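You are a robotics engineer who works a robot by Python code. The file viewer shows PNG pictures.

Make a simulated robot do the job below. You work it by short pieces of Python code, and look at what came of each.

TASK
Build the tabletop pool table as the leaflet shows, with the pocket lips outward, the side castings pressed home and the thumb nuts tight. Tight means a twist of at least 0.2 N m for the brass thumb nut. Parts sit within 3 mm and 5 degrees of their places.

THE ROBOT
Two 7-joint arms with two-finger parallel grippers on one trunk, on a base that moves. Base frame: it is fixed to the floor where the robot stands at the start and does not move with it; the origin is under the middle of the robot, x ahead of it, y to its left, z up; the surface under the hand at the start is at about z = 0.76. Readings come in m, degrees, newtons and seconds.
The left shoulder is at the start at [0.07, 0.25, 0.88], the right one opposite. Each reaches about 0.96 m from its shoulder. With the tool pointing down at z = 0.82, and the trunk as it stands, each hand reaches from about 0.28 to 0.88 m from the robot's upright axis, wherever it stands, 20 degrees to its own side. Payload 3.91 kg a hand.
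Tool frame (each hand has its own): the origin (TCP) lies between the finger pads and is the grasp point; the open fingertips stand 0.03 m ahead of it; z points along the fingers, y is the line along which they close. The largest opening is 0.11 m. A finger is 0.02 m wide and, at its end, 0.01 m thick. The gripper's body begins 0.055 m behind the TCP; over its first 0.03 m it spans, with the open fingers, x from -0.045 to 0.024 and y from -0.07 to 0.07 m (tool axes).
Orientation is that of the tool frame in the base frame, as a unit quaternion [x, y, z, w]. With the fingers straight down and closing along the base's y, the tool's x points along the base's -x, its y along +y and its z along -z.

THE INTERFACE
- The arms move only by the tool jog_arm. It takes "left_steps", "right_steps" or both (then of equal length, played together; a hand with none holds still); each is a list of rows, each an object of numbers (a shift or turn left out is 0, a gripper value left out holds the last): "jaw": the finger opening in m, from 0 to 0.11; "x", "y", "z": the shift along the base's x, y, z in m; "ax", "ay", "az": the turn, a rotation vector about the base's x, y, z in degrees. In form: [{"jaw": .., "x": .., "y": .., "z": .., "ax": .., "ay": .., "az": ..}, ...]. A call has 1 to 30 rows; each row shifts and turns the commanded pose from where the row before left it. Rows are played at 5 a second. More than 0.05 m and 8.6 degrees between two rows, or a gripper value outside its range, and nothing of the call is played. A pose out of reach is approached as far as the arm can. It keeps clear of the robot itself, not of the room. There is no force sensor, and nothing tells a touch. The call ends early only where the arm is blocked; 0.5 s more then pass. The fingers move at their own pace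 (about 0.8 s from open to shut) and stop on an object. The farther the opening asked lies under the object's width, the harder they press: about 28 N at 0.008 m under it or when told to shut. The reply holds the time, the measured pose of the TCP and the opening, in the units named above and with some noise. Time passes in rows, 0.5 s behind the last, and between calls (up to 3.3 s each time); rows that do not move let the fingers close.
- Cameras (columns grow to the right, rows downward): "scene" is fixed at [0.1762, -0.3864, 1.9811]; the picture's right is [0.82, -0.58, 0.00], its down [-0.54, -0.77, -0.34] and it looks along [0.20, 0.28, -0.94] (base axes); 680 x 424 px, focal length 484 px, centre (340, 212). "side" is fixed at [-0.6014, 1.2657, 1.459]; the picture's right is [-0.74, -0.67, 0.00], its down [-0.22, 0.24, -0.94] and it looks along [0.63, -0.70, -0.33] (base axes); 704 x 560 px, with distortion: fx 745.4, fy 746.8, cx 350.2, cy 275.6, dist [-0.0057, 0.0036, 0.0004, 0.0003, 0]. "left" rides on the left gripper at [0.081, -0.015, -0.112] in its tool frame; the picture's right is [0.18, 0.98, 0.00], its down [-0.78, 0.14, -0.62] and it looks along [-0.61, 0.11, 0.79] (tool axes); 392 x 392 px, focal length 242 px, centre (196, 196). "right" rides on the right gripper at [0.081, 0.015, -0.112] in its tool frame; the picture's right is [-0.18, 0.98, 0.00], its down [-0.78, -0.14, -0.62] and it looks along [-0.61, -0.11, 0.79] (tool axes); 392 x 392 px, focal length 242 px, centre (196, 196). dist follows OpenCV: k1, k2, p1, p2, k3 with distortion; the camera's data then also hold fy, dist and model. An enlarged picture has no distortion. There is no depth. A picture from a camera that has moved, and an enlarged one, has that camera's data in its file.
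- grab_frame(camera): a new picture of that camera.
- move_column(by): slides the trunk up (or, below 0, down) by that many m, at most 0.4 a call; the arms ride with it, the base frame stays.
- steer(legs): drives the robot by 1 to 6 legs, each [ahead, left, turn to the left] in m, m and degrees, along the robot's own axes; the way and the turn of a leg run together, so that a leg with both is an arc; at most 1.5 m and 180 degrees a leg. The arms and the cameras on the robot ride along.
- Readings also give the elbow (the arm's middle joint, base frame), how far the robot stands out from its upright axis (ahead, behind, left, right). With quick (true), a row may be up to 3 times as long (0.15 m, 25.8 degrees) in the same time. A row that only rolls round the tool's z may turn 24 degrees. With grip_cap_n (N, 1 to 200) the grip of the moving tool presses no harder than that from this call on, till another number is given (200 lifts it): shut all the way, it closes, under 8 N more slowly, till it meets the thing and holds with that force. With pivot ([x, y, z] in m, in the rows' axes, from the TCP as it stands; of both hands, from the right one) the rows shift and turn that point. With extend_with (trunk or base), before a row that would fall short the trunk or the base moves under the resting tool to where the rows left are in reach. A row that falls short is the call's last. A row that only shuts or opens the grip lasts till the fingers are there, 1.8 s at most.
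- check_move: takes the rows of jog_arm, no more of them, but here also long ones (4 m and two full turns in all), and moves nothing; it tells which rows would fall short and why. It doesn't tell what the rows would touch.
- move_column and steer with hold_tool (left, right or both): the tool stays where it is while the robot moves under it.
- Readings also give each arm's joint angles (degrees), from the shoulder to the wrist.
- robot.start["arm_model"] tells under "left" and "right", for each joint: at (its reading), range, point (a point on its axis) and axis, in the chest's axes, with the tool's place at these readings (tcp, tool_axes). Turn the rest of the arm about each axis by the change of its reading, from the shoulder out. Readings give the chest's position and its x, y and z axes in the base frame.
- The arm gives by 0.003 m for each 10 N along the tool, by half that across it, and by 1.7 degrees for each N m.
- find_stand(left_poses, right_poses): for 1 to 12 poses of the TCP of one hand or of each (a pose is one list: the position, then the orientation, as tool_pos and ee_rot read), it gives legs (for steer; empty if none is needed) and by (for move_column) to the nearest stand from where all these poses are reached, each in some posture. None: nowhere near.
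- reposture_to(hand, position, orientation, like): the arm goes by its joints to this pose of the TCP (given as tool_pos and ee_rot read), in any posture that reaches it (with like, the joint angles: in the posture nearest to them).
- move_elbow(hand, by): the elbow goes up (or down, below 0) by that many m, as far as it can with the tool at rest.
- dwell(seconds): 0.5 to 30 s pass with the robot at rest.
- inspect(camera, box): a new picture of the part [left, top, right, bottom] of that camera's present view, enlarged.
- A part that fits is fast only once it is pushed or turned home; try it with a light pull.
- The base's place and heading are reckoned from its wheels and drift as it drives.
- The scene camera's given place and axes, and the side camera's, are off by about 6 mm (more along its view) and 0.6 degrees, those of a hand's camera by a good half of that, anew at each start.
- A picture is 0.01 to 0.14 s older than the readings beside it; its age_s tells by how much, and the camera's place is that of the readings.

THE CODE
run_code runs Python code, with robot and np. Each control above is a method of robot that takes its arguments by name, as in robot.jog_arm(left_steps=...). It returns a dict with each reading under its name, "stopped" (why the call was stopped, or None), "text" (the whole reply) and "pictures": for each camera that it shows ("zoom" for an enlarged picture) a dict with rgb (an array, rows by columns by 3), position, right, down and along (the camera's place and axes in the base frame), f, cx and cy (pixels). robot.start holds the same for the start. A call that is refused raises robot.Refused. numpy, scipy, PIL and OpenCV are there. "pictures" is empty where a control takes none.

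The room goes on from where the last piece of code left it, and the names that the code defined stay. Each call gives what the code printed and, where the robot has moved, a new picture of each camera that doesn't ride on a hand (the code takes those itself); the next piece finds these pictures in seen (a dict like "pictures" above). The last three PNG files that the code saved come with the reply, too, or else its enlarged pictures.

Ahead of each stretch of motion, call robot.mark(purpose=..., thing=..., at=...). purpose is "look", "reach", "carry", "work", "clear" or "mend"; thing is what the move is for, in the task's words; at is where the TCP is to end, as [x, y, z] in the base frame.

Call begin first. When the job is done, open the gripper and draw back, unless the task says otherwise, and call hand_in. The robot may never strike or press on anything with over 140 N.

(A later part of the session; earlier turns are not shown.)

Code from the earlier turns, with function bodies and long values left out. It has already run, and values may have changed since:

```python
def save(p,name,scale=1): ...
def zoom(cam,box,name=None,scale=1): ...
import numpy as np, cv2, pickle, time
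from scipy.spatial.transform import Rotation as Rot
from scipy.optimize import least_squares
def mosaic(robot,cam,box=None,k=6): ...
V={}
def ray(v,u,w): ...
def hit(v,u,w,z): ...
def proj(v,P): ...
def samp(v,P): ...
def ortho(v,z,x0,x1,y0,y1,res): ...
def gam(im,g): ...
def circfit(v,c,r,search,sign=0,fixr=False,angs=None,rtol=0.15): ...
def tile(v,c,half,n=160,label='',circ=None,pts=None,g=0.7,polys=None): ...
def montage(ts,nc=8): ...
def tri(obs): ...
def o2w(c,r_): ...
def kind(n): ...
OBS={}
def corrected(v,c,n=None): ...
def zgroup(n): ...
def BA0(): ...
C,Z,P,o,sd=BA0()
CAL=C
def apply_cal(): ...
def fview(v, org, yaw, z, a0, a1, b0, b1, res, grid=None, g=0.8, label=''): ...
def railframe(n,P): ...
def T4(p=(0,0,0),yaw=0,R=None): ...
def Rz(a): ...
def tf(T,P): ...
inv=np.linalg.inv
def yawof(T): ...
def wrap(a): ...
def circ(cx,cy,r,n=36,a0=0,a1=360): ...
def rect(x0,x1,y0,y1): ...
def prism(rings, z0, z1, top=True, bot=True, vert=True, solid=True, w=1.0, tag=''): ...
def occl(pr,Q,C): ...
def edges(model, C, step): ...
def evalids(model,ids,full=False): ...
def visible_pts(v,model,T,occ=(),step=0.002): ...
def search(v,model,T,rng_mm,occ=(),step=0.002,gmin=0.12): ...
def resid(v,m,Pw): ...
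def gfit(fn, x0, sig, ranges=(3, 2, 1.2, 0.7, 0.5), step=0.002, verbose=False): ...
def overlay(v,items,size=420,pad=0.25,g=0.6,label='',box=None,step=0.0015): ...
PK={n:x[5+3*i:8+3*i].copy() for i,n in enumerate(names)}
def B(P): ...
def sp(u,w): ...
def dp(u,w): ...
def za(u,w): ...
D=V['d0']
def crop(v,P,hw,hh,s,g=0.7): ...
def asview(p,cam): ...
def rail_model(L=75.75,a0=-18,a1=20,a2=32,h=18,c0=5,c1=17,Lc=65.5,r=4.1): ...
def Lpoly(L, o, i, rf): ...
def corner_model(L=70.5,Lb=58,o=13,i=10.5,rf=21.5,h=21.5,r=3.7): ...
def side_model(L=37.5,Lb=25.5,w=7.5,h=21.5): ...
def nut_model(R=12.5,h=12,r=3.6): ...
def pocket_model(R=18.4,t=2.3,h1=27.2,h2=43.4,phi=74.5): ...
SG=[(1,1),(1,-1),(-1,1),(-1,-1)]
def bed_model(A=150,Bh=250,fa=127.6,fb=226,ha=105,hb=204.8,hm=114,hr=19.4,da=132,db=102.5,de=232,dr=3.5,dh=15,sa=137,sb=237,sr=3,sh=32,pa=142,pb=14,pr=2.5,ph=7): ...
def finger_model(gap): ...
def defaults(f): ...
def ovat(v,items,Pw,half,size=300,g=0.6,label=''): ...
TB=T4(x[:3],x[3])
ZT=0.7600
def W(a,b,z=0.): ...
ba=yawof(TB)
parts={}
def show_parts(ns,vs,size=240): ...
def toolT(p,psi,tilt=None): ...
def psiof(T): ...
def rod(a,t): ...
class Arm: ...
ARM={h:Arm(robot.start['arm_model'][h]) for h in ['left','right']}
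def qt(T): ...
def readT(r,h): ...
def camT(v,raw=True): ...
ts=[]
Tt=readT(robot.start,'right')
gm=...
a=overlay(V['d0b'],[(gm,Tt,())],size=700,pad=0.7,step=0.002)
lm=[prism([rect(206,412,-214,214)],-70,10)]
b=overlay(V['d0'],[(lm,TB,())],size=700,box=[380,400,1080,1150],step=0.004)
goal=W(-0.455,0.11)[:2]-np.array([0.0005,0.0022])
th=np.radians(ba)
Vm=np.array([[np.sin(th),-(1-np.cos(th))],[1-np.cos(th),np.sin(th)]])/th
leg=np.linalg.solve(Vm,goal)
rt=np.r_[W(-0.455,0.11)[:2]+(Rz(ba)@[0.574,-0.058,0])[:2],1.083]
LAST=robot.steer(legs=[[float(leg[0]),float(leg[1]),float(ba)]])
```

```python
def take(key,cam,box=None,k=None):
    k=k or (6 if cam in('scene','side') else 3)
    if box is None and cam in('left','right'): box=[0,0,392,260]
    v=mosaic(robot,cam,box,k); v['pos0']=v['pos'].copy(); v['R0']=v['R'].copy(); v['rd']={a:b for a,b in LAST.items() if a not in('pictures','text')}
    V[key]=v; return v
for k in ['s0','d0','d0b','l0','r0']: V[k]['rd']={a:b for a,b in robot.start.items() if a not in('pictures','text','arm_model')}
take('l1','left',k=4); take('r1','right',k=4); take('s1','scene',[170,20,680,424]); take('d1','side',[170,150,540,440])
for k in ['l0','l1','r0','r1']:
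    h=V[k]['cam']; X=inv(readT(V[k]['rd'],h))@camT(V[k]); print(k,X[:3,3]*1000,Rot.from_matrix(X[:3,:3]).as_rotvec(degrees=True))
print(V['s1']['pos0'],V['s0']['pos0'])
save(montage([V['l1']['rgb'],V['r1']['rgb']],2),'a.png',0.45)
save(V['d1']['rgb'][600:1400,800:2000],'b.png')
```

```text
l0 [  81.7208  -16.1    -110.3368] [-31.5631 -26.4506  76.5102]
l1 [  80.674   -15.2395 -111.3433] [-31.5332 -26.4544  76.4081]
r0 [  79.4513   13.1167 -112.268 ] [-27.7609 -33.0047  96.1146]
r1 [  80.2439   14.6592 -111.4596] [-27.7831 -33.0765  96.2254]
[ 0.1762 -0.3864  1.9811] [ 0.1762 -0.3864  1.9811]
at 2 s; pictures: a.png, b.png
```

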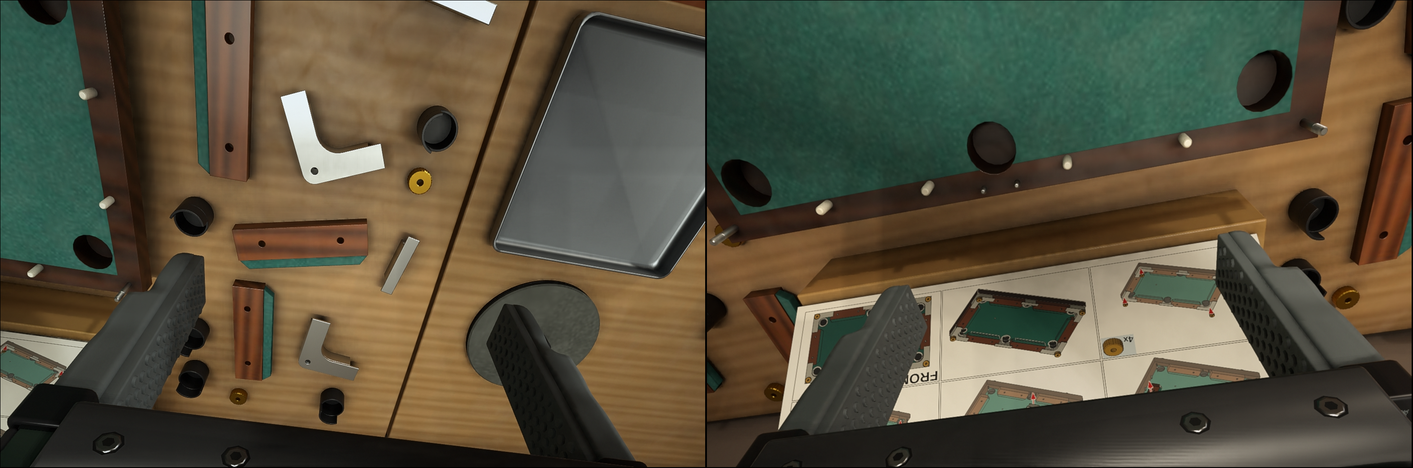

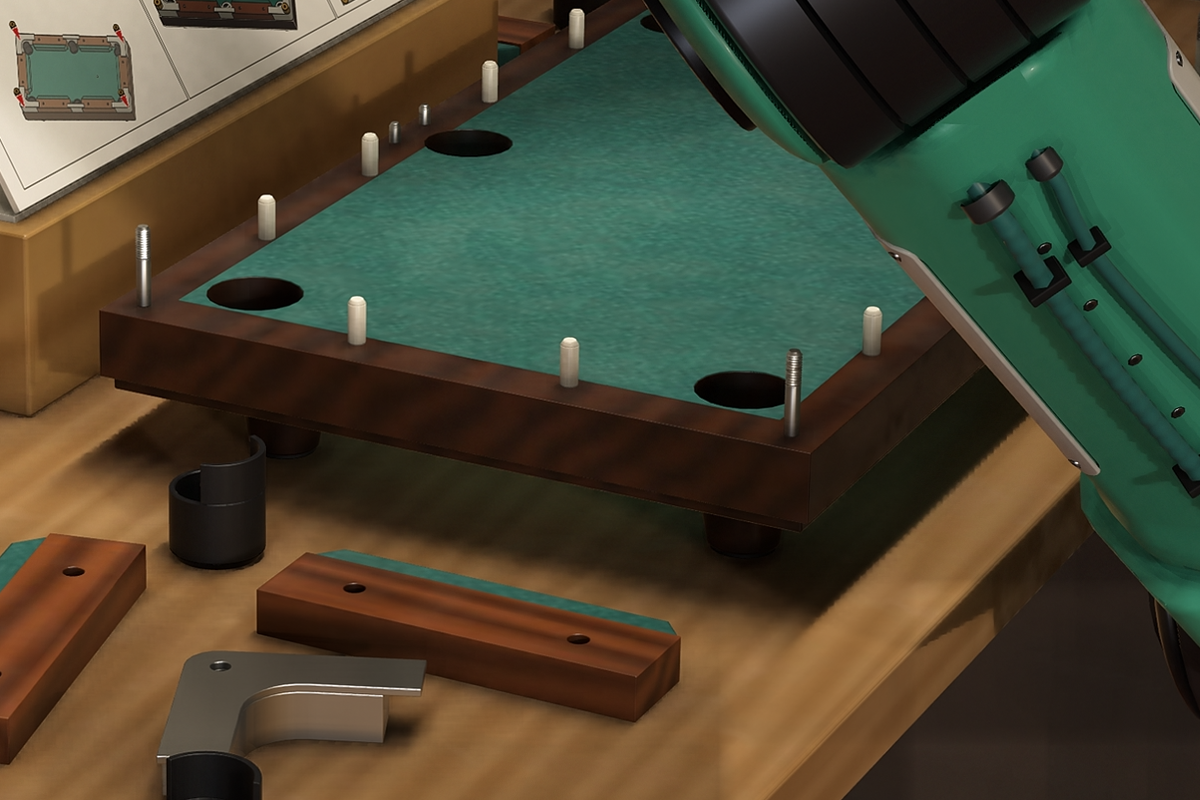

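```python
lib5=r'''
def dT(x):
    return T4(x[:3],R=Rot.from_rotvec(x[3:6]).as_matrix())
def logT(T): return np.r_[T[:3,3],Rot.from_matrix(T[:3,:3]).as_rotvec()]
def setpose(v,T): v['pos']=T[:3,3].copy(); v['R']=T[:3,:3].copy(); return v
def withpose(v,T):
    if 'sq' not in v: v['sq']=np.sqrt(v['rgb'].astype(np.float32)+8)
    return dict(v,pos=T[:3,3],R=T[:3,:3])
def chestT(rd):
    R=np.array(rd['chest axes']).T; u,_,vt=np.linalg.svd(R); return T4(rd['chest position'],R=u@vt)
def armspheres(rd,h,hand=True):
    T,ps,ax=ARM[h].fk(np.array(rd[h+'_joint angles'])); C=chestT(rd); ps=tf(C,ps); T=C@T; out=[]
    for t in np.linspace(0,1,14): out+=[(ps[1]+t*(ps[3]-ps[1]),0.068),(ps[3]+t*(ps[5]-ps[3]),0.058)]
    out+=[(ps[3],0.09),(ps[5],0.065),(ps[1],0.09)]
    if hand:
        g=rd[h+'_finger_gap']/2
        out+=[(tf(T,[0,y,z]),0.04) for y in(-.04,0,.04) for z in(-.075,-.10)]+[(tf(T,[0,0,-.14]),0.05),(tf(T,[.06,0,-.14]),0.025),(tf(T,[.093,.017*(1 if h=='right' else -1),-.126]),0.036)]
        out+=[(tf(T,[0,s*(g+.007),z]),0.018) for s in(1,-1) for z in np.arange(-.05,.03,.01)]
    return out
def setmask(v,G):
    # G: reading frame -> model frame
    m=np.ones(v['rgb'].shape[:2],np.uint8)
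    for h in('left','right'):
        if h==v['cam']: continue
        for c,r in armspheres(v['rd'],h):
            c=tf(G,c); d=(c-v['pos'])@v['R'][:,2]
            if d>r*1.5: u=proj(v,c); cv2.circle(m,(int(u[0]),int(u[1])),int(v['f']*r/d*np.linalg.norm(c-v['pos'])/d),0,-1)
    v['mask']=m>0
'''
open('lib5.py','w').write(lib5); exec(lib5)
BED=bed_model(A=149.85,Bh=249.85,fa=127.8,fb=225.8,ha=105,hb=205,hm=114,hr=19.05,da=132,db=102.25,de=232,dr=3.5,dh=15.8,sa=137,sb=237,sr=2.9,sh=31.7,pa=142,pb=14,pr=2.0,ph=6.5)
for p in BED:
    if p['tag']=='pin': p['w']=0.25
MOD={'R':rail_model(L=75.85,a0=-17.9,a1=19.95,a2=32,c0=5,c1=16.7,Lc=65.8,r=4.05),'K':corner_model(L=70.75,Lb=57.8,o=12.85,i=10.7,rf=21.6,h=21.5,r=3.72),'S':side_model(L=37.6,Lb=25.7,w=7.25,h=21.4),'N':nut_model(R=12.5,h=11.8,r=3.6),'P':pocket_model()}
# model frame M = bed frame (z=0 on the cloth)
G0=inv(TB); sc=1/0.9977
PM={}
for n,x in {**parts,**PK}.items():
    q=tf(G0,[x[0],x[1],ZT])*sc; PM[n]=np.array([q[0],q[1],wrap(x[2]-ba)])
ZTM=-0.070
for k in ['l1','r1','s1','d1']:
    w=corrected(V[k],CAL[V[k]['cam']]); V[k]['pos']=w['pos']; V[k]['R']=w['R']
CP={}
for k in V:
    T=G0@camT(V[k],False); T[:3,3]*=sc; CP[k]=T; setpose(V[k],T); setmask(V[k],G0)
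MOUNT0={h:np.mean([inv(readT(V[k]['rd'],h))@camT(V[k]) for k in V if V[k]['cam']==h],0) for h in('left','right')}
for h,s in(('left',-1),('right',1)):
    u,_,vt=np.linalg.svd(MOUNT0[h][:3,:3]); MOUNT0[h]=T4([0.081,s*0.015,-0.112],R=u@vt)
XM={h:MOUNT0[h]@dT(CAL[h]) for h in MOUNT0}
def partT(n,x=None,z=None):
    x=PM[n] if x is None else x; return T4([x[0],x[1],ZTM if z is None else z],x[2])
LEAF=[prism([rect(206,412,-214,214)],-70,14),prism([rect(225,412,-214,214)],14,60),prism([rect(260,412,-214,214)],60,130),prism([rect(300,412,-214,214)],130,270)]
def handocc(v,T=None):
    if v['cam'] not in XM: return []
    T=camT(v,False) if T is None else T
    return [(finger_model(v['rd'][v['cam']+'_finger_gap']),T@inv(XM[v['cam']]))]
for k in ['l1','r1']:
    v=V[k]; oc=handocc(v)+[(BED,np.eye(4)),(LEAF,np.eye(4))]
    fn=lambda x:[(withpose(v,CP[k]@dT(x)),BED,np.eye(4),oc[:1])]+[(withpose(v,CP[k]@dT(x)),MOD[n[0]],partT(n),oc) for n in PM]
    x,sd,info=gfit(fn,np.zeros(6),[.004]*3+[.008]*3,ranges=(8,5,3,1.5,0.8)); CP[k]=CP[k]@dT(x); setpose(v,CP[k]); print(k,x*1000,sd*1000,[i for i in info if i])
def allitems(v):
    oc=handocc(v)
    return [(BED,np.eye(4),oc)]+[(MOD[n[0]],partT(n),oc+[(BED,np.eye(4)),(LEAF,np.eye(4))]) for n in PM]
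save(montage([overlay(V[k],allitems(V[k]),size=760,box=[0,0,1568,1040],step=0.003) for k in['l1','r1']],2),'a.png')
```

```text
l1 [-1.6709 -4.4039  0.0549 -2.7839  1.6304 -0.7964] [0.242  0.1753 0.081  0.3291 0.4236 0.259 ] [(578, 570, 0.1), (350, 350, 0.15), (399, 399, 0.22), (352, 352, 0.36), (246, 232, 0.25), (267, 258, 0.2), (141, 137, 0.24), (62, 61, 0.17), (85, 85, 0.17), (85, 84, 0.32), (205, 197, 0.22), (207, 200, 0.19), (55, 55, 0.13), (196, 182, 0.19), (217, 191, 0.26)]
r1 [-2.8492 -0.2966  0.2466  0.947   2.0357  0.2292] [0.1094 0.1379 0.0518 0.3456 0.1795 0.1094] [(1077, 1038, 0.07), (20, 20, 0.28), (255, 254, 0.22), (184, 168, 0.17), (38, 37, 0.16), (56, 56, 0.29), (28, 28, 0.16), (85, 72, 0.41), (63, 60, 0.12), (207, 201, 0.19), (38, 38, 0.51), (43, 37, 0.33)]
at 2 s; pictures: a.png
```

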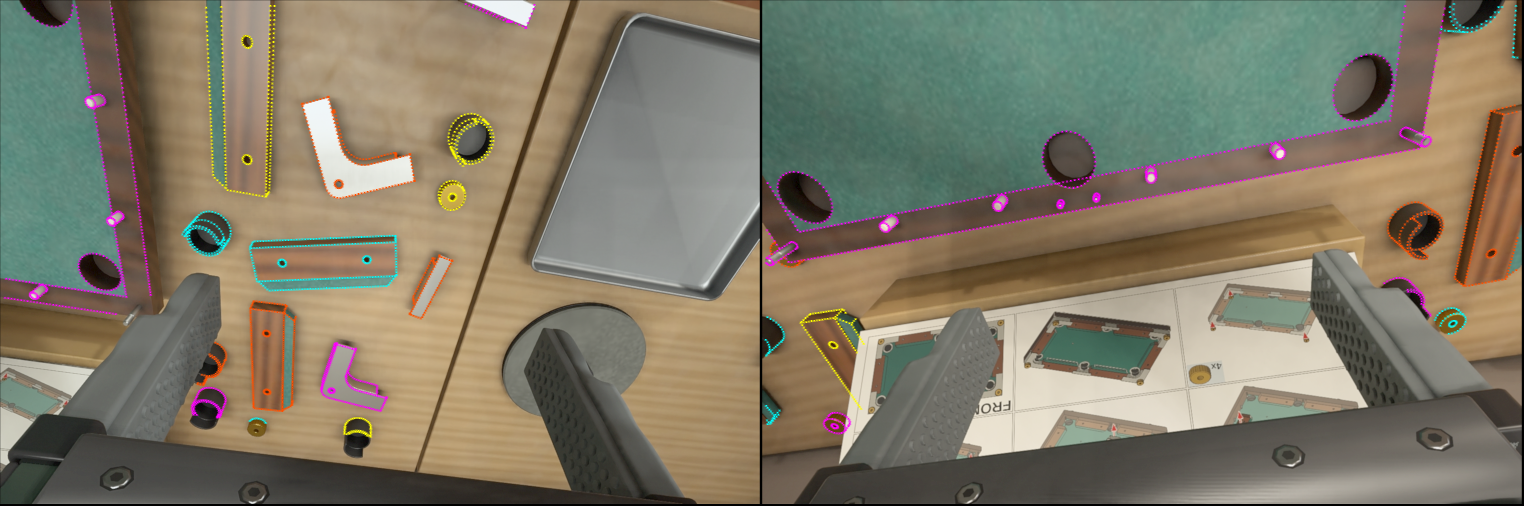

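```python
views=['s0','s1','d0','d1','l0','l1','r0','r1']; grp={'s0':0,'s1':0,'d0':1,'d1':1,'l0':2,'l1':3,'r0':4,'r1':5}
pn=list(PM); base=[CP['s0'],CP['d0'],CP['l0'],CP['l1'],CP['r0'],CP['r1']]
OC={k:handocc(V[k]) for k in views}
pairs=[]
for k in views:
    pairs.append((k,'bed'))
    for n in pn:
        if k[0]=='d' and PM[n][1]<0: continue
        if len(visible_pts(V[k],MOD[n[0]],partT(n),OC[k]+[(BED,np.eye(4)),(LEAF,np.eye(4))])[0])>40: pairs.append((k,n))
I4=np.eye(4)
def fn(x):
    Ts=[b@dT(x[6*i:6*i+6]) for i,b in enumerate(base)]; vs={k:withpose(V[k],Ts[grp[k]]) for k in views}
    Tp={n:partT(n,x[37+3*i:40+3*i],x[36]) for i,n in enumerate(pn)}
    return [(vs[k],BED,I4,OC[k]) if n=='bed' else (vs[k],MOD[n[0]],Tp[n],OC[k]+[(BED,I4),(LEAF,I4)]) for k,n in pairs]
t=time.time()
x,sd,info=gfit(fn,np.r_[np.zeros(36),ZTM,np.ravel([PM[n] for n in pn])],np.r_[np.tile([.003]*3+[.005]*3,6),.001,np.ravel([[.001,.001,1.5 if n[0]!='N' else .01] for n in pn])],ranges=(1.5,0.8,0.5),step=0.003)
print(time.time()-t); print(x[:36].reshape(6,6)*1000); print(sd[:36].reshape(6,6)*1000); print(x[36],sd[36])
for k in views: CP[k]=base[grp[k]]@dT(x[6*grp[k]:6*grp[k]+6]); setpose(V[k],CP[k])
ZTM=x[36]
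for i,n in enumerate(pn):
    PM[n]=x[37+3*i:40+3*i].copy(); print(n,PM[n]*[1000,1000,1],[(k,inf[2]) for (k,m),inf in zip(pairs,info) if m==n and inf])
print([(k,inf) for (k,m),inf in zip(pairs,info) if m=='bed'])
```

```text
53.50262403488159
[[-0.1837 -1.8931 -0.6625 -1.5492  0.1603  0.4545]
 [-1.1003  1.3884  0.5823  0.7027  0.5447 -0.2332]
 [-1.3573  0.4741 -0.3882  0.1333  2.3115  2.4259]
 [ 0.3069  0.7367  0.2995  1.3211 -0.8321  0.4442]
 [-0.2441 -0.1522  0.2704 -0.3692  0.1782  0.1142]
 [ 0.5029 -0.0043  0.0701  0.0681 -1.1089 -0.3264]]
[[0.35   0.3186 0.12   0.2527 0.2776 0.0932]
 [0.2468 0.2323 0.2969 0.1231 0.1377 0.0916]
 [0.4541 0.3706 0.1667 0.6531 0.8002 0.5412]
 [0.34   0.2676 0.1313 0.5184 0.6043 0.3626]
 [0.1461 0.1896 0.0744 0.4828 0.2729 0.1675]
 [0.1485 0.1926 0.0763 0.4959 0.2657 0.1502]]
-0.07016097646880858 4.080428562101564e-05
RA [-52.3265 331.5011 -89.9038] [('s0', 0.13), ('s1', 0.11), ('d0', 0.06), ('d1', 0.09), ('l0', 0.2), ('l1', 0.15)]
RB [ 80.1123 412.4824  12.5317] [('s0', 0.16), ('s1', 0.16), ('d0', 0.16), ('d1', 0.12), ('l0', 0.09), ('l1', 0.2)]
RC [226.6685 356.1463  92.0168] [('s0', 0.15), ('s1', 0.14), ('d0', 0.09), ('d1', 0.08), ('l0', 0.2), ('l1', 0.3), ('r0', 0.15), ('r1', 0.16)]
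RD [  68.3503 -350.242   -92.5853] [('s0', 0.13), ('s1', 0.09)]
RE [ 303.4211 -308.6487   88.9536] [('s0', 0.19), ('s1', 0.18), ('r0', 0.22), ('r1', 0.17)]
RF [ 274.1174 -467.9106   88.5308] [('s0', 0.15), ('s1', 0.15), ('r0', 0.19)]
KA [ -0.8849 418.2091 -67.2685] [('s0', 0.15), ('s1', 0.13), ('d0', 0.17), ('d1', 0.17), ('l0', 0.09), ('l1', 0.1)]
KB [251.8462 439.654  -98.866 ] [('s0', 0.25), ('s1', 0.22), ('d0', 0.16), ('d1', 0.17), ('l0', 0.27), ('l1', 0.25)]
KC [-101.8389 -345.6182 -176.1538] [('s0', 0.06), ('s1', 0.07)]
KD [  72.4376 -493.6667  -90.0205] [('s0', 0.05), ('s1', 0.05)]
SA [ 89.5576 529.9325  77.9812] [('s0', 0.18), ('s1', 0.16), ('d0', 0.14), ('d1', 0.09), ('l0', 0.45), ('l1', 0.25)]
SB [-158.1678  513.9711   -7.55  ] [('s0', 0.21), ('s1', 0.18), ('d0', 0.14), ('d1', 0.14), ('l1', 0.17)]
NA [ -5.9854 529.6704 -13.2194] [('s0', 0.23), ('s1', 0.22), ('d0', 0.24), ('d1', 0.23), ('l0', 0.27), ('l1', 0.16)]
NB [350.539  343.8782 -13.2194] [('s0', 0.25), ('s1', 0.23), ('d0', 0.21), ('d1', 0.22), ('l0', 0.34), ('r0', 0.3), ('r1', 0.37)]
NC [ 159.3496 -299.1598  -13.2194] [('s0', 0.19)]
ND [ 372.9632 -381.1368  -13.2194] [('s0', 0.19), ('s1', 0.2), ('r1', 0.44)]
PA [-59.5694 531.4594 -92.0459] [('s0', 0.2), ('s1', 0.19), ('d0', 0.1), ('d1', 0.1), ('l1', 0.2)]
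PB [ 72.1735 293.0251 174.4701] [('s0', 0.14), ('s1', 0.15), ('d0', 0.14), ('d1', 0.13), ('l0', 0.13), ('l1', 0.14), ('r1', 0.14)]
PC [234.6543 284.513  -70.485 ] [('s1', 0.15), ('d0', 0.17), ('d1', 0.18), ('l1', 0.21), ('r0', 0.22), ('r1', 0.2)]
PD [309.9    281.9815   3.5423] [('s1', 0.19), ('d0', 0.2), ('d1', 0.2), ('l0', 0.19), ('l1', 0.32), ('r0', 0.22), ('r1', 0.27)]
PE [329.1385 484.6978 -39.2468] [('s0', 0.2), ('s1', 0.2), ('d0', 0.14), ('d1', 0.14), ('l0', 0.28), ('l1', 0.36)]
PF [ 235.6598 -383.1314   19.4393] [('s0', 0.16), ('s1', 0.17), ('r0', 0.31), ('r1', 0.32)]
[('s0', (1218, 1155, 0.12)), ('s1', (1092, 1046, 0.12)), ('d0', (941, 579, 0.18)), ('d1', (883, 842, 0.18)), ('l0', (276, 272, 0.09)), ('l1', (379, 374, 0.09)), ('r0', (771, 732, 0.09)), ('r1', (786, 754, 0.07))]
at 2 s; pictures: none, as the robot has not moved
```

```python
lib6=r'''
def tcp_raw(v): return camT(v)@inv(MOUNT0[v['cam']])
FF=np.array([[1,0,0,0],[0,0,-1,0],[0,1,0,0],[0,0,0,1.]])
def pad_model(w,zt):
    return [prism([rect(-w,w,-200,zt)],-0.001,0,bot=False,vert=False,solid=False)]
def padT(gap,s,dl): return T4([0,s*(gap/2+dl/1000),0])@FF
BODY=[prism([rect(-45,25,-72,72)],-110,-54)]
def pad_meas(v,X,fp,rg,extra=()):
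    vv=withpose(v,X); vv['mask']=None; out=[]; gap=v['gap']
    for s in (1,-1):
        if s*(s*gap/2-X[1,3])<0.006: continue
        mo=pad_model(fp[1],fp[2]); g=gap*500
        other=[prism([rect(-10.5,10.5,*sorted([-s*g,-s*(g+11)]))],-45,30)]
        m=search(vv,mo,padT(gap,s,fp[0]),rg,[(BODY,np.eye(4)),(other,np.eye(4))]+list(extra),step=0.001,gmin=0.06)
        if m is None: continue
        ok=m['P'][:,1]>-0.022; m={k:(a[ok] if isinstance(a,np.ndarray) else a) for k,a in m.items()}
        m['w']=np.ones(ok.sum()); m['s']=s; m['gap']=gap; m['v']={k:v[k] for k in('f','cx','cy')}; out.append(m)
    return out
def pad_res(m,X,fp):
    vv=dict(m['v'],pos=X[:3,3],R=X[:3,:3])
    return resid(vv,m,tf(padT(m['gap'],m['s'],fp[0]),evalids(pad_model(fp[1],fp[2]),m['ids'])))/m['ppm']
HE=[]; PADS=[]
def handeye(verbose=True,sp=0.00025,sr=0.0006,psc=0.15):
    global G,XM,FP,GOLD
    hs=['left','right']; X0=dict(XM); Gb=G.copy(); Go=GOLD.copy()
    def un(x): return {h:X0[h]@dT(x[6*i:6*i+6]) for i,h in enumerate(hs)},dT(x[12:18])@Gb,x[18:21]*1000+FP,T4([x[21],x[22],0],np.degrees(x[23]))@Go
    def parts_(x):
        X,G_,fp,Go_=un(x); Go_=Go_.copy(); Go_[2,3]=G_[2,3]; r=[]
        for e in HE:
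            Tt=(G_ if e['stand']==1 else Go_)@e['tcp']; Cm=Tt@X[e['h']]; d=logT(inv(e['cp'])@Cm)
            # pose noise of the tool, taken at the camera
            Cv=e['cov']+np.diag([sp**2]*3+[sr**2]*3); r.append(np.linalg.solve(np.linalg.cholesky(Cv),d))
        pr=[]
        for h,m in PADS:
            e=pad_res(m,X[h],fp)/psc; pr.append(np.sign(e)*np.sqrt(np.log1p(e*e))*0.3)
        pri=[logT(inv(MOUNT0[h])@X[h])/([.003]*3+[.005]*3) for h in hs]+[(fp-[0.8,10,30])/[.5,.3,.15],G_[2,:2]/0.0005]
        return r,pr,pri
    def f(x):
        r,pr,pri=parts_(x); r=[a/np.sqrt(1+(a@a)/30) for a in r]; return np.concatenate(r+pr+pri)
    o=least_squares(f,np.zeros(24),x_scale=1e-3); r,pr,_=parts_(o.x); XM,G,FP,GOLD=un(o.x); GOLD[2,3]=G[2,3]
    sd=np.sqrt(np.diag(np.linalg.pinv(o.jac.T@o.jac)))*1000
    if verbose:
        for i,h in enumerate(hs): print(h,XM[h][:3,3]*1000,np.degrees(logT(inv(MOUNT0[h])@XM[h])[3:]),'sd',sd[6*i:6*i+6].round(2))
        print('bed in reading frame',inv(G)[:3,3],yawof(inv(G)),G[2,:2],'sd',sd[12:18].round(2),'pad',FP)
        for e in HE[-12:]:
            Tt=(G if e['stand']==1 else GOLD)@e['tcp']; Tv=e['cp']@inv(XM[e['h']])
            print(' ',e['k'],'vision-kin mm',((Tv[:3,3]-Tt[:3,3])*1000).round(2),'deg',Rot.from_matrix(Tv[:3,:3]@Tt[:3,:3].T).as_rotvec(degrees=True).round(2))
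'''
open('lib6.py','w').write(lib6); exec(lib6)
G=inv(TB); GOLD=inv(TB); FP=np.array([0.8,10,30.])
for i,k in enumerate(['l0','l1','r0','r1']):
    V[k]['gap']=V[k]['rd'][V[k]['cam']+'_finger_gap']
    HE.append(dict(k=k,h=V[k]['cam'],tcp=tcp_raw(V[k]),cp=CP[k],cov=np.diag((sd[12+6*i:18+6*i])**2),stand=int(k[1])))
for rg in (3,2,1,0.5):
    PADS[:]=[(V[k]['cam'],m) for k in ['l0','l1','r0','r1'] for m in pad_meas(V[k],XM[V[k]['cam']],FP,rg)]
    handeye(verbose=rg<0.6,psc=max(0.15,rg/4))
print([round(float(np.median(np.abs(pad_res(m,XM[h],FP)))),2) for h,m in PADS])
ts=[]
for k in ('l1','r1'):
    vv=withpose(V[k],XM[V[k]['cam']]); vv['mask']=None
    for s in(1,-1): ts.append(ovat(vv,[(pad_model(*FP[1:]),padT(V[k]['gap'],s,FP[0]),())],[0,s*0.055,0.012],0.025,350))
save(montage(ts,4),'a.png')
```

```text
left [  85.6809  -16.5621 -111.8027] [-0.0564  0.0101  0.2038] sd [0.17 0.22 1.12 0.79 0.93 0.85]
right [  78.7369   12.1777 -112.2078] [-0.1424  0.2587 -0.2342] sd [0.12 0.23 1.09 0.58 0.69 0.72]
bed in reading frame [ 0.4634 -0.1684  0.8295] 13.302545346587442 [-0.0002 -0.0002] sd [0.61 0.3  0.99 0.4  0.39 0.84] pad [ 0.914   9.8065 30.    ]
  l0 vision-kin mm [ 1.88 -2.41  2.62] deg [ 0.11  0.1  -0.05]
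  l1 vision-kin mm [ 0.29 -0.41 -0.24] deg [-0.05 -0.01 -0.  ]
  r0 vision-kin mm [ 0.02 -0.01  0.11] deg [-0.03 -0.02  0.  ]
  r1 vision-kin mm [-0.28  0.19 -0.03] deg [0.03 0.03 0.01]
[0.05, 0.07, 0.1, 0.11, 0.04, 0.04, 0.04, 0.09]
at 2 s; pictures: a.png
```

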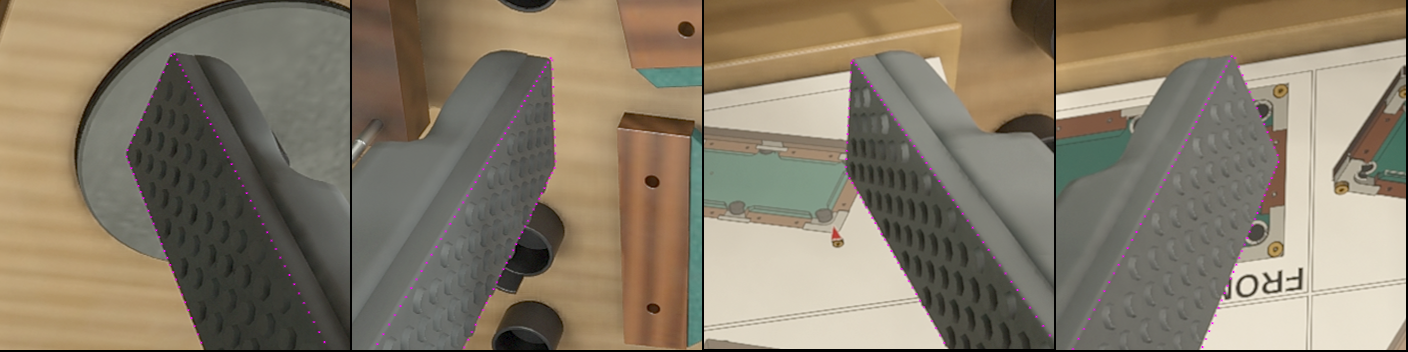

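```python
v=V['l0']; save(montage([gam(cv2.resize(v['rgb'][660:900,1060:1300],None,fx=3,fy=3,interpolation=cv2.INTER_CUBIC),0.6),gam(cv2.resize(v['rgb'][540:780,300:540],None,fx=3,fy=3,interpolation=cv2.INTER_CUBIC),0.6)],2),'a.png')
# re-seed from the edges read in the straightened pad pictures
Xold=inv(readT(robot.start,'left'))@camT(corrected(v,CAL['left']),False); vo=withpose(v,Xold)
pk=[]
for s,xt,xb,zt in((1,8.3,-11.2,30.7),(-1,12.2,-5.8,22.7)):
    for x_,xm in((xt,9.8),(xb,-9.8)):
        pk.append((proj(vo,np.array([x_,s*55,zt])/1000),np.array([xm,s*55.9,30])/1000))
o=least_squares(lambda x:np.r_[np.concatenate([proj(withpose(v,MOUNT0['left']@dT(x)),p)-u for u,p in pk]),x/([.003]*3+[.003]*3)],np.zeros(6),x_scale=1e-3)
XM['left']=MOUNT0['left']@dT(o.x); print(XM['left'][:3,3],o.fun)
for rg in (1,0.7,0.5,0.4):
    PADS[:]=[(V[k]['cam'],m) for k in ['l0','l1','r0','r1'] for m in pad_meas(V[k],XM[V[k]['cam']],FP,rg)]
    handeye(verbose=rg<0.45,psc=max(0.15,rg/4))
print([round(float(np.median(np.abs(pad_res(m,XM[h],FP)))),2) for h,m in PADS])
ts=[]
for k in ('l0',):
    vv=withpose(V[k],XM[V[k]['cam']]); vv['mask']=None
    for s in(1,-1): ts.append(ovat(vv,[(pad_model(*FP[1:]),padT(V[k]['gap'],s,FP[0]),())],[0,s*0.055,0.012],0.025,500))
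save(montage(ts,4),'b.png')
```

```text
[ 0.0858 -0.0162 -0.1118] [-0.012   0.1632 -0.4201  0.7871  0.1569 -2.0241  0.2274  1.2082 -0.115  -1.3417 -0.9601 -0.2226 -0.4706  1.8349]
left [  85.6983  -16.5831 -111.8268] [-0.0559  0.0135  0.1997] sd [0.17 0.23 1.12 0.79 0.93 0.85]
right [  78.7393   12.1724 -112.2227] [-0.1418  0.2619 -0.2381] sd [0.12 0.23 1.09 0.58 0.69 0.72]
bed in reading frame [ 0.4634 -0.1684  0.8295] 13.307340146565233 [-0.0002 -0.0002] sd [0.61 0.3  0.99 0.4  0.39 0.84] pad [ 0.9199  9.8007 30.    ]
  l0 vision-kin mm [ 1.86 -2.41  2.62] deg [ 0.11  0.1  -0.05]
  l1 vision-kin mm [ 0.28 -0.41 -0.25] deg [-0.05 -0.01 -0.  ]
  r0 vision-kin mm [ 0.02 -0.01  0.11] deg [-0.03 -0.02  0.  ]
  r1 vision-kin mm [-0.27  0.19 -0.03] deg [0.03 0.03 0.01]
[0.06, 0.05, 0.1, 0.09, 0.04, 0.03, 0.04, 0.08]
at 2 s; pictures: a.png, b.png
```

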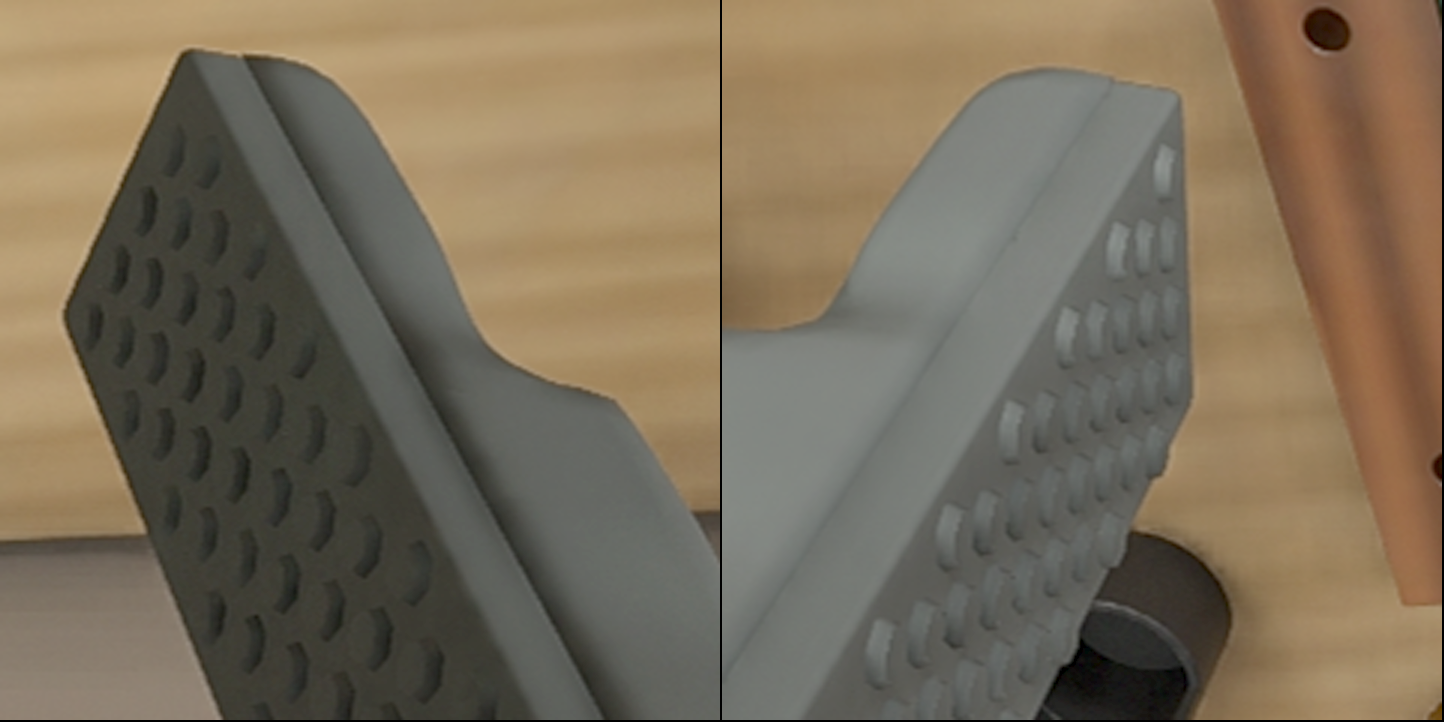

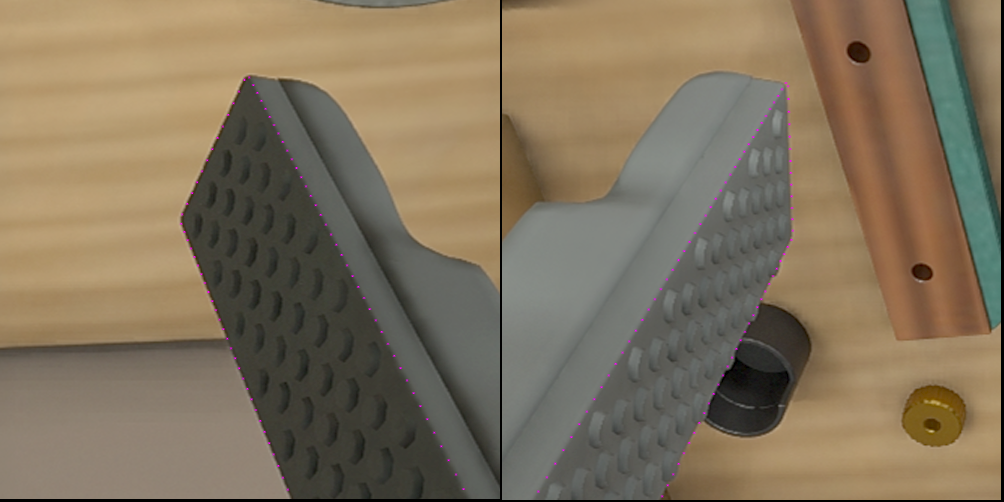

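```python
for s in '01':
    l,r=V['l'+s],V['r'+s]
    for nm,Tl,Tr in (('read',readT(l['rd'],'left'),readT(r['rd'],'right')),('raw ',tcp_raw(l),tcp_raw(r)),('vis ',CP['l'+s]@inv(XM['left']),CP['r'+s]@inv(XM['right']))):
        D_=inv(Tl)@Tr; print(s,nm,D_[:3,3]*1000,Rot.from_matrix(D_[:3,:3]).as_rotvec(degrees=True),'z',Tl[2,3],Tr[2,3],'dist',np.linalg.norm(D_[:3,3]))
```

```text
0 read [-166.5019 -396.5      50.7671] [ 0.1145 -0.      0.1147] z 1.134 1.0829 dist 0.43302704303542067
0 raw  [-169.035  -397.0832   48.6913] [0.1446 0.026  0.0081] z 1.1323460408256822 1.083133565311473 dist 0.43430259861408704
0 vis  [-167.1381 -395.1096   50.2531] [ 0.253  -0.1196 -0.0448] z 0.30548626723919303 0.25376496513787655 dist 0.43193990771007124
1 read [-168.2845 -396.2339   50.5751] [ 0.2279  0.0261 -0.1137] z 1.1353 1.0843 dist 0.43344988176258625
1 raw  [-168.4485 -396.5372   50.5982] [ 0.1978  0.0001 -0.0071] z 1.1346348083811295 1.0837942321154184 dist 0.4337935298947606
1 vis  [-167.9108 -395.8867   50.7717] [ 0.1192  0.0476 -0.0245] z 0.30478951411497596 0.25418991569734994 dist 0.43301049804195557
at 2 s; pictures: none, as the robot has not moved
```

```python
lib7=r'''
def meanT(Ts):
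    return T4(np.mean([T[:3,3] for T in Ts],0),R=Rot.from_matrix([T[:3,:3] for T in Ts]).mean().as_matrix())
def tcp_read(v): return meanT([tcp_raw(v),readT(v['rd'],v['cam'])])
# pose vector u in the bed frame: x,y,z (m), psi, tilt about a, tilt about b (deg), gap (m)
def uT(u): return toolT(u[:3],u[3],[u[4],u[5],0])
def Tu(T,psi_near,gap):
    z=-T[:3,2]; ax=np.cross([0,0,1.],z); s=np.linalg.norm(ax); tv=ax/(s+1e-12)*np.arcsin(min(s,1))
    R=Rot.from_rotvec(-tv).as_matrix()@T[:3,:3]; ps=psiof(T4(R=R))
    return np.r_[T[:3,3],psi_near+wrap(ps-psi_near),np.degrees(tv[:2]),gap]
def wp(u,blend=0.03,v=1.,**kw):
    u=np.array(u,float)
    for k,a in kw.items():
        if k=='dz': u[2]+=a
        else: u[dict(x=0,y=1,z=2,psi=3,ta=4,tb=5,gap=6)[k]]=a
    return dict(u=u,blend=blend,v=v)
VM,WM=0.04,8.3
def dist_u(d): return np.maximum(np.linalg.norm(d[...,:3],axis=-1),np.linalg.norm(d[...,3:6],axis=-1)*VM/WM)
def make_path(u0,wps,acc=0.3,n=None,vend=0.12):
    U=[np.array(u0,float)]+[w['u'] for w in wps]; L=[max(dist_u(U[i+1]-U[i]),1e-6) for i in range(len(wps))]
    pts=[U[0]]; vs=[]
    def line(b,v):
        a=pts[-1]; m=max(int(dist_u(b-a)/0.0005),1)
        for i in range(1,m+1): pts.append(a+(b-a)*i/m); vs.append(v)
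    for i,w in enumerate(wps):
        if i==len(wps)-1: line(U[-1],w['v']); break
        r0=min(w['blend'],L[i]*(0.5 if i>0 else 0.95)); r1=min(w['blend'],L[i+1]*(0.5 if i<len(wps)-2 else 0.95))
        a=U[i+1]+(U[i]-U[i+1])*r0/L[i]; b=U[i+1]+(U[i+2]-U[i+1])*r1/L[i+1]; line(a,w['v'])
        m=max(int((r0+r1)/0.0005),2)
        for t in np.arange(1,m+1)/m: pts.append((1-t)**2*a+2*t*(1-t)*U[i+1]+t*t*b); vs.append(w['v']+(wps[i+1]['v']-w['v'])*t)
    pts=np.array(pts); ds=np.maximum(dist_u(np.diff(pts,axis=0)),1e-9)/VM; v=np.array(vs); v[0]=min(v[0],vend); v[-1]=min(v[-1],vend)
    for i in range(1,len(v)): v[i]=min(v[i],np.sqrt(v[i-1]**2+2*acc*ds[i]))
    for i in range(len(v)-2,-1,-1): v[i]=min(v[i],np.sqrt(v[i+1]**2+2*acc*ds[i]))
    t=np.r_[0,np.cumsum(ds/v)]; N=max(int(np.ceil(t[-1])),1,n or 0); tt=np.arange(1,N+1)/N*t[-1]
    return np.stack([np.interp(tt,t,pts[:,j]) for j in range(7)],1)
def to_rows(h,us):
    Tp=CMD[h]; rows=[]; g=CU[h][6]; Gi=inv(G)
    for u in us:
        T=Gi@uT(u); d=T[:3,3]-Tp[:3,3]; w=Rot.from_matrix(T[:3,:3]@Tp[:3,:3].T).as_rotvec(degrees=True)
        if np.abs(d).max()<1e-7: d=d*0
        if np.abs(w).max()<1e-5: w=w*0
        r=dict(x=float(d[0]),y=float(d[1]),z=float(d[2]),ax=float(w[0]),ay=float(w[1]),az=float(w[2]),jaw=float(np.clip(u[6],0,0.11)))
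        rows.append(r); Tp=T
    return rows,Tp
def cur(h): return Tu(G@CMD[h],CU[h][3],CU[h][6])
def sdbox(P,T,lo,hi):
    q=tf(inv(T),P); c=(np.array(lo)+hi)/2; e=np.abs(q-c)-(np.array(hi)-lo)/2
    return np.linalg.norm(np.maximum(e,0),axis=1)+np.minimum(e.max(1),0)
_la=np.degrees(np.arctan2(0.156,0.257)); TL=T4([0.213,0,0.014],R=Rot.from_euler('y',_la,degrees=True).as_matrix())
PBOX={'R':[([-.018,-.076,0],[.032,.076,.018])],'K':[([-.071,-.011,0],[.013,.013,.0215]),([-.011,-.071,0],[.013,.013,.0215])],'S':[([-.0075,-.038,0],[.0075,.038,.0215])],'N':[([-.0125,-.0125,0],[.0125,.0125,.012])],'P':[([-.018,-.018,0],[.018,.018,.027]),([.004,-.018,0],[.0185,.018,.0435])]}
def env(skip=()):
    I=np.eye(4); E={'leaflet':(TL,[0,-.216,0],[.005,.216,.303]),'support':(I,[.36,-.125,0],[.41,.125,.26]),'box':(I,[.206,-.215,-.1],[.42,.215,.015]),'wall':(I,[.413,-2,-2],[2,2,2]),'rwall':(I,[-2,-2,-2],[2,-.594,2]),
       'table':(I,[-.192,-.6,-.12],[.42,2,ZTM]),'bed':(I,[-.15,-.25,-.04],[.15,.25,0]),'tray':(I,[-.17,.61,-.07],[.07,.9,-.04])}
    for s,t in SG:
        E['stud%d%d'%(s,t)]=(T4([s*.137,t*.237,0]),[-.003,-.003,0],[.003,.003,.032])
        for j,c in enumerate([(s*.132,t*.05725),(s*.132,t*.14725),(s*.045,t*.232)]): E['dowel%d%d%d'%(s,t,j)]=(T4([*c,0]),[-.0035,-.0035,0],[.0035,.0035,.018])
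    for n in POSE:
        if n not in skip:
            for j,(lo,hi) in enumerate(PBOX[n[0]]): E[n+'_%d'%j]=(POSE[n],lo,hi)
    return E
def boxpts(lo,hi,st=0.008):
    g=np.stack(np.meshgrid(*[np.linspace(a,b,max(int((b-a)/st)+2,2)) for a,b in zip(lo,hi)],indexing='ij'),-1).reshape(-1,3)
    return g[(np.isclose(g,lo)|np.isclose(g,hi)).any(1)]
_BODY=np.r_[boxpts([-.045,-.058,-.11],[.024,.058,-.055])]
def hand_pts(h,gap):
    g=gap/2; F=[]
    for s in(1,-1):
        a=sorted([s*g,s*(g+.0105)]); b=sorted([s*g,s*(g+.016)])
        F+=[boxpts([-.0102,a[0],0],[.0102,a[1],.03],0.004),boxpts([-.011,b[0],-.06],[.011,b[1],.003],0.006)]
    return np.concatenate(F),_BODY,np.array([[.094,.017*(1 if h=='right' else -1),-.127],[.055,0,-.135],[0,0,-.135]]),np.array([.03,.015,.04])
def simulate(h,us,held=None,skip=(),q0=None,verbose=True,rd=None):
    rd=rd or LAST; A=ARM[h]; q=np.array(rd[h+'_joint angles'] if q0 is None else q0,float); C=G@chestT(rd); Ci=inv(C); E=env(tuple(skip)+((held[0],) if held else ())); best={}; Q=[]; EL=[]; err=0
    dense=[]; up=cur(h) if q0 is None else us[0]
    for u in us: dense+=[(up+u)/2,u]; up=u
    for i,u in enumerate(dense):
        T=uT(u); q,e=A.ik(Ci@T,q,null=NULL(h)); err=max(err,e); _,ps,_=A.fk(q); ps=tf(C,ps); Q.append(q); EL.append(ps[3])
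        F,Bd,Sp,Sr=hand_pts(h,u[6]); t=np.linspace(0,1,12)[:,None]
        gs={'finger':(tf(T,F),0),'body':(tf(T,Bd),0),'cam':(tf(T,Sp),Sr),'wrist':(ps[5:6],.056),'fore':(ps[3]+t*(ps[5]-ps[3]),.052),'elbow':(ps[3:4],.088),'upper':(ps[1]+t*(ps[3]-ps[1]),.065)}
        if held: gs['held']=(tf(T@held[1],np.concatenate([boxpts(lo,hi,0.005) for lo,hi in PBOX[held[0][0]]])),0)
        allp=np.concatenate([p for p,_ in gs.values()]); allr=np.concatenate([np.broadcast_to(r,len(p)) for p,r in gs.values()]); ix=np.cumsum([0]+[len(p) for p,_ in gs.values()])
        for en,(Te,lo,hi) in E.items():
            d=np.minimum.reduceat(sdbox(allp,Te,lo,hi)-allr,ix[:-1])
            for gn,dd in zip(gs,d):
                if dd<best.get((gn,en),(9,))[0]: best[(gn,en)]=(dd,i/2)
    Q=np.array(Q); EL=np.array(EL)
    if verbose:
        mg=np.minimum(Q-A.rg[:,0],A.rg[:,1]-Q).min(0)
        print(h,len(us),'rows; ikerr %.4f'%err,'q_end',Q[-1].round(0),'margin',mg.round(0),'elbow',EL[-1].round(3))
        lim={'finger':.008,'held':.008,'body':.025,'cam':.025,'wrist':.025,'fore':.04,'elbow':.05,'upper':.04}
        print('   close:',['%s-%s %.0f@%.1f'%(k[0],k[1],d*1000,i) for k,(d,i) in sorted(best.items(),key=lambda a:a[1][0]) if d<lim[k[0]]][:12])
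    return Q,EL
def NULL(h): return None
LOG=[]
def run(left=None,right=None,**kw):
    global LAST
    pl={h:np.array(u) for h,u in(('left',left),('right',right)) if u is not None}; N=max(len(u) for u in pl.values())
    pl={h:np.r_[u,np.repeat(u[-1:],N-len(u),0)] for h,u in pl.items()}
    nch=int(np.ceil(N/30)); cuts=kw.pop('cuts',None) or [int(round(N*i/nch)) for i in range(nch+1)]
    for a,b in zip(cuts[:-1],cuts[1:]):
        rr={h:to_rows(h,u[a:b]) for h,u in pl.items()}
        LAST=robot.jog_arm(**{h+'_steps':r[0] for h,r in rr.items()},**kw)
        for h,r in rr.items(): CMD[h]=r[1]; CU[h]=pl[h][b-1].copy()
        LOG.append(dict(cmd={h:CMD[h].copy() for h in CMD},rd={k:v for k,v in LAST.items() if k!='pictures'}))
        if LAST['stopped']: print('STOPPED',LAST['stopped']); print(LAST['text']); break
    for h in pl:
        T=G@readT(LAST,h); um=Tu(T,CU[h][3],LAST[h+'_finger_gap']); d=um-CU[h]
        print('t=%.1f'%LAST['time_s'],h,'read-cmd mm',(d[:3]*1000).round(1),'deg',d[3:6].round(2),'gap %.1f'%(um[6]*1000),'q',LAST[h+'_joint angles'],'elbow',tf(G,LAST[h+'_elbow']).round(3),'chest z %.3f'%LAST['chest position'][2])
    return LAST['stopped']
def mark(purpose,thing,u): robot.mark(purpose=purpose,thing=thing,at=[round(float(a),4) for a in tf(inv(G),np.array(u[:3]))])
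def check(h,us):
    out=[]
    rows,_=to_rows(h,us)
    if len(rows)>30: rows,_=to_rows(h,us[::-1][::int(np.ceil(len(us)/30))][::-1])
    print('check:',robot.check_move(**{h+'_steps':rows})['text'][:400])
'''
open('lib7.py','w').write(lib7); exec(lib7)
for e in HE: e['tcp']=tcp_read(V[e['k']])
import functools
handeye=functools.partial(handeye,sp=0.0005,sr=0.001)
handeye()
POSE={n:partT(n) for n in PM}
CMD={}; CU={}
for h,k in(('left','l1'),('right','r1')):
    Tm=CP[k]@inv(XM[h]); CMD[h]=inv(G)@Tm; CU[h]=Tu(Tm,0,0.11); print(h,CU[h])
# depth of the pocket holes
def floors(d): return [prism([circ(s*105,t*205,19.05,36)],-d-.01,-d,bot=False,vert=False,solid=False) for s,t in SG]+[prism([circ(s*114,0,19.05,36)],-d-.01,-d,bot=False,vert=False,solid=False) for s in(1,-1)]
BO=[dict(BED[0],z0=-0.02)]
print(gfit(lambda x:[(V[k],floors(x[0]),I4,[(BO,I4)]) for k in['s1','r1','r0','l1']],[27.],[3.],ranges=(2,1,.5)))
```

```text
left [  85.6134  -16.5635 -111.8413] [-0.0246  0.0184  0.249 ] sd [0.2  0.24 1.15 0.95 1.12 1.  ]
right [  78.6833   12.2613 -112.107 ] [-0.142   0.2307 -0.2092] sd [0.16 0.25 1.12 0.79 0.93 0.88]
bed in reading frame [ 0.463  -0.1683  0.8294] 13.275189588618984 [-0.0001 -0.0002] sd [0.74 0.45 1.04 0.44 0.44 1.14] pad [ 0.896   9.7958 29.9998]
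  l0 vision-kin mm [ 0.96 -1.43  1.74] deg [ 0.09  0.06 -0.07]
  l1 vision-kin mm [ 0.3  -0.28 -0.66] deg [-0.09 -0.05  0.02]
  r0 vision-kin mm [-0.19  0.34  0.26] deg [-0.02 -0.01  0.04]
  r1 vision-kin mm [-0.26  0.13 -0.28] deg [ 0.04  0.02 -0.01]
left [-0.0482  0.4509  0.3048 -0.1317 -0.1012  0.0775  0.11  ]
right [ 0.1185  0.0544  0.2543 -0.101  -0.1854  0.1611  0.11  ]
(array([27.6966]), array([0.0949]), [(87, 87, 0.08), (76, 75, 0.1), (64, 62, 0.09), (27, 27, 0.05)])
at 2 s; pictures: none, as the robot has not moved
```

```python
lib8=r'''
def grasp_u(Tp,off,dpsi,gap,near):
    ps=yawof(Tp)+dpsi; return np.r_[tf(Tp,np.array(off)/1000),near+wrap(ps-near),0,0,gap]
def over(u0,u1,H,gap=None,b0=0.035,b1=0.035,v1=1.,via=(),turn=(0.,1.)):
    # up from u0 to TCP height H, across, down to u1
    g=u1[6] if gap is None else gap; w=[]
    if u0[2]<H-0.002: w.append(wp(u0,b0,z=H))
    a=np.array(u0,float); b=np.array(u1,float)
    if via:
        pp=np.array([a[:2]]+[p[:2] for p in via]+[b[:2]]); s=np.r_[0,np.cumsum(np.linalg.norm(np.diff(pp,axis=0),axis=1))]; s/=s[-1]
        for p,f in zip(via,s[1:]): w.append(wp(a+(b-a)*(p[3] if len(p)>3 else f),0.08,x=p[0],y=p[1],z=p[2] if len(p)>2 else H,gap=g))
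    if u1[2]<H-0.002: w+=[wp(u1,b1,z=H,gap=g),wp(u1,0,v1)]
    else: w.append(wp(u1,0))
    return w
def up(u,dz=0,**kw): return wp(u,dz=dz,**kw)['u']
'''
open('lib8.py','w').write(lib8); exec(lib8)
HD=-0.0277
SEAT={'Pfl':T4([.105,.205,HD],45),'Pfm':T4([.114,0,HD],0),'Pfr':T4([.105,-.205,HD],-45),'Pnl':T4([-.105,.205,HD],135),'Pnm':T4([-.114,0,HD],180),'Pnr':T4([-.105,-.205,HD],-135)}
GA=(15.5,0,61); GB=(5,0,60)
def simseq(h,ops,q=None,u=None):
    u=cur(h) if u is None else u; q=np.array(LAST[h+'_joint angles']) if q is None else q; sv=dict(POSE)
    for n,seat,off,dpsi,near,rot,gap,H in ops:
        ug=grasp_u(POSE[n],off,dpsi,gap,near); ut=grasp_u(SEAT[seat],off,dpsi,gap,ug[3]+rot); print('==',n,seat,'psi',ug[3].round(),ut[3].round())
        Q,_=simulate(h,np.r_[[u],make_path(u,over(u,ug,H-0.005))],skip=[n],q0=q); q=Q[-1]
        Q,_=simulate(h,np.r_[[ug],make_path(ug,over(ug,ut,H))],held=(n,inv(uT(ug))@POSE[n]),q0=q); q=Q[-1]; u=ut; POSE[n]=SEAT[seat]
    POSE.update(sv); return q,u
simseq('right',[('PB','Pnr',GA,90,-95,50,.016,.105),('PF','Pfr',GA,-90,-70,-64,.016,.105)])
simseq('left',[('PA','Pnl',GA,90,0,-133,.016,.105),('PD','Pfl',GA,-90,-90,41,.016,.105),('PE','Pfm',GB,0,-39,39,.05,.105),('PC','Pnm',GB,0,-70,-110,.05,.105)])
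```

```text
== PB Pnr psi -96.0 -45.0
right 18 rows; ikerr 0.0000 q_end [ 120.   -9. -107.   76.  -55.   78.   -8.] margin [ 43.  14.  40.  64. 102.   0.  51.] elbow [-0.045 -0.056  0.243]
   close: []
right 22 rows; ikerr 0.0000 q_end [128.  76. -96. 135. -61. 105. -73.] margin [ 37.  14.  40.   9. 103.   5.  99.] elbow [-0.296 -0.522  0.119]
   close: ['held-bed -19@21.5', 'elbow-rwall -16@21.5', 'held-table 0@0.0', 'finger-stud-1-1 2@21.5', 'finger-bed 3@21.5', 'upper-rwall 7@21.5', 'fore-rwall 20@21.5']
== PF Pfr psi -71.0 -135.0
right 18 rows; ikerr 0.0000 q_end [ 108.   47. -104.   58.  -80.   97. -100.] margin [38. 67. 43.  9. 84.  4. 69.] elbow [-0.115 -0.42   0.135]
   close: ['elbow-rwall -16@0.0', 'finger-PB_1 -3@0.0', 'finger-stud-1-1 2@0.0', 'finger-bed 3@0.0', 'finger-PB_0 4@0.0', 'upper-rwall 7@0.0', 'fore-rwall 20@0.0']
right 16 rows; ikerr 0.0000 q_end [ 120.   54. -105.   98.  -72.   97.   -2.] margin [46. 66. 42. 46. 84.  8. 70.] elbow [-0.167 -0.45   0.172]
   close: ['held-bed -19@15.5', 'held-table 0@0.0', 'finger-stud1-1 2@15.5', 'finger-bed 3@15.5']
== PA Pnl psi -2.0 -135.0
left 12 rows; ikerr 0.0000 q_end [ 160.   79. -143.  127.  109.  -97.   41.] margin [  2.  68.   4.  17.  26.   0. 131.] elbow [-0.341  0.753  0.129]
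   close: []
left 24 rows; ikerr 0.0000 q_end [ 138.   35. -106.  132.  128.  -77.  -49.] margin [  4.  58.   4.  12.  28.  11. 121.] elbow [-0.154  0.577  0.297]
   close: ['held-bed -19@23.5', 'held-table 0@0.0', 'finger-stud-11 2@23.5', 'finger-bed 3@23.5']
== PD Pfl psi -86.0 -45.0
left 19 rows; ikerr 0.0000 q_end [ 111.   12. -121.   45.  123.  -88.  -60.] margin [ 29.  32.  26.  12.  30.  17. 108.] elbow [-0.014  0.431  0.184]
   close: ['finger-PA_1 -4@0.0', 'finger-stud-11 2@0.0', 'finger-bed 3@0.0', 'finger-PA_0 4@0.0', 'body-leaflet 5@12.5', 'wrist-leaflet 11@17.5', 'fore-leaflet 15@17.5', 'fore-wall 36@18.0']
left 14 rows; ikerr 0.0000 q_end [ 134.   23. -125.   95.  130.  -76.    9.] margin [ 33.  31.  22.  32.  31.  17. 108.] elbow [-0.107  0.501  0.303]
   close: ['held-bed -19@13.5', 'held-table 0@0.0', 'finger-stud11 2@13.5', 'finger-bed 3@13.5', 'held-stud11 6@10.0', 'body-leaflet 11@6.0', 'wrist-leaflet 11@1.5', 'fore-leaflet 15@1.5', 'fore-wall 36@1.0']
== PE Pfm psi -39.0 0.0
left 17 rows; ikerr 0.0000 q_end [ 112.   24. -129.   39.  125.  -88.  -32.] margin [ 33.  42.  18.  24.  31.  16. 135.] elbow [-0.036  0.511  0.178]
   close: ['finger-PD_1 -4@0.0', 'finger-stud11 2@0.0', 'finger-bed 3@0.0', 'finger-PD_0 4@0.0', 'body-wall 8@13.5', 'wrist-wall 24@15.5', 'fore-wall 28@15.5']
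left 21 rows; ikerr 0.0000 q_end [ 132.   -7. -125.   73.  144.  -74.   58.] margin [ 35.  16.  18.  22.  19.  14. 114.] elbow [-0.084  0.299  0.306]
   close: ['held-bed -19@20.5', 'held-table 0@0.0', 'held-leaflet 2@11.5', 'finger-bed 2@20.5', 'body-wall 8@0.0', 'wrist-wall 24@1.0', 'fore-wall 28@1.0']
== PC Pnm psi -70.0 -180.0
left 16 rows; ikerr 0.0000 q_end [ 119.   23. -121.   74.  121.  -81.  -30.] margin [ 36.  16.  22.  64.  19.  24. 114.] elbow [-0.055  0.505  0.225]
   close: ['finger-bed 2@0.0', 'finger-PE_1 7@0.0', 'finger-leaflet 7@9.5', 'finger-PE_0 8@0.0', 'body-leaflet 11@10.0', 'fore-leaflet 40@15.5']
left 21 rows; ikerr 0.0000 q_end [125.   3. -92. 109. 123. -80. -78.] margin [40. 26. 26. 35. 35. 23. 92.] elbow [-0.057  0.361  0.279]
   close: ['held-bed -19@20.5', 'held-table 0@0.0', 'finger-bed 2@20.5', 'body-leaflet 13@0.0', 'fore-leaflet 40@0.0']
at 2 s; pictures: none, as the robot has not moved
```

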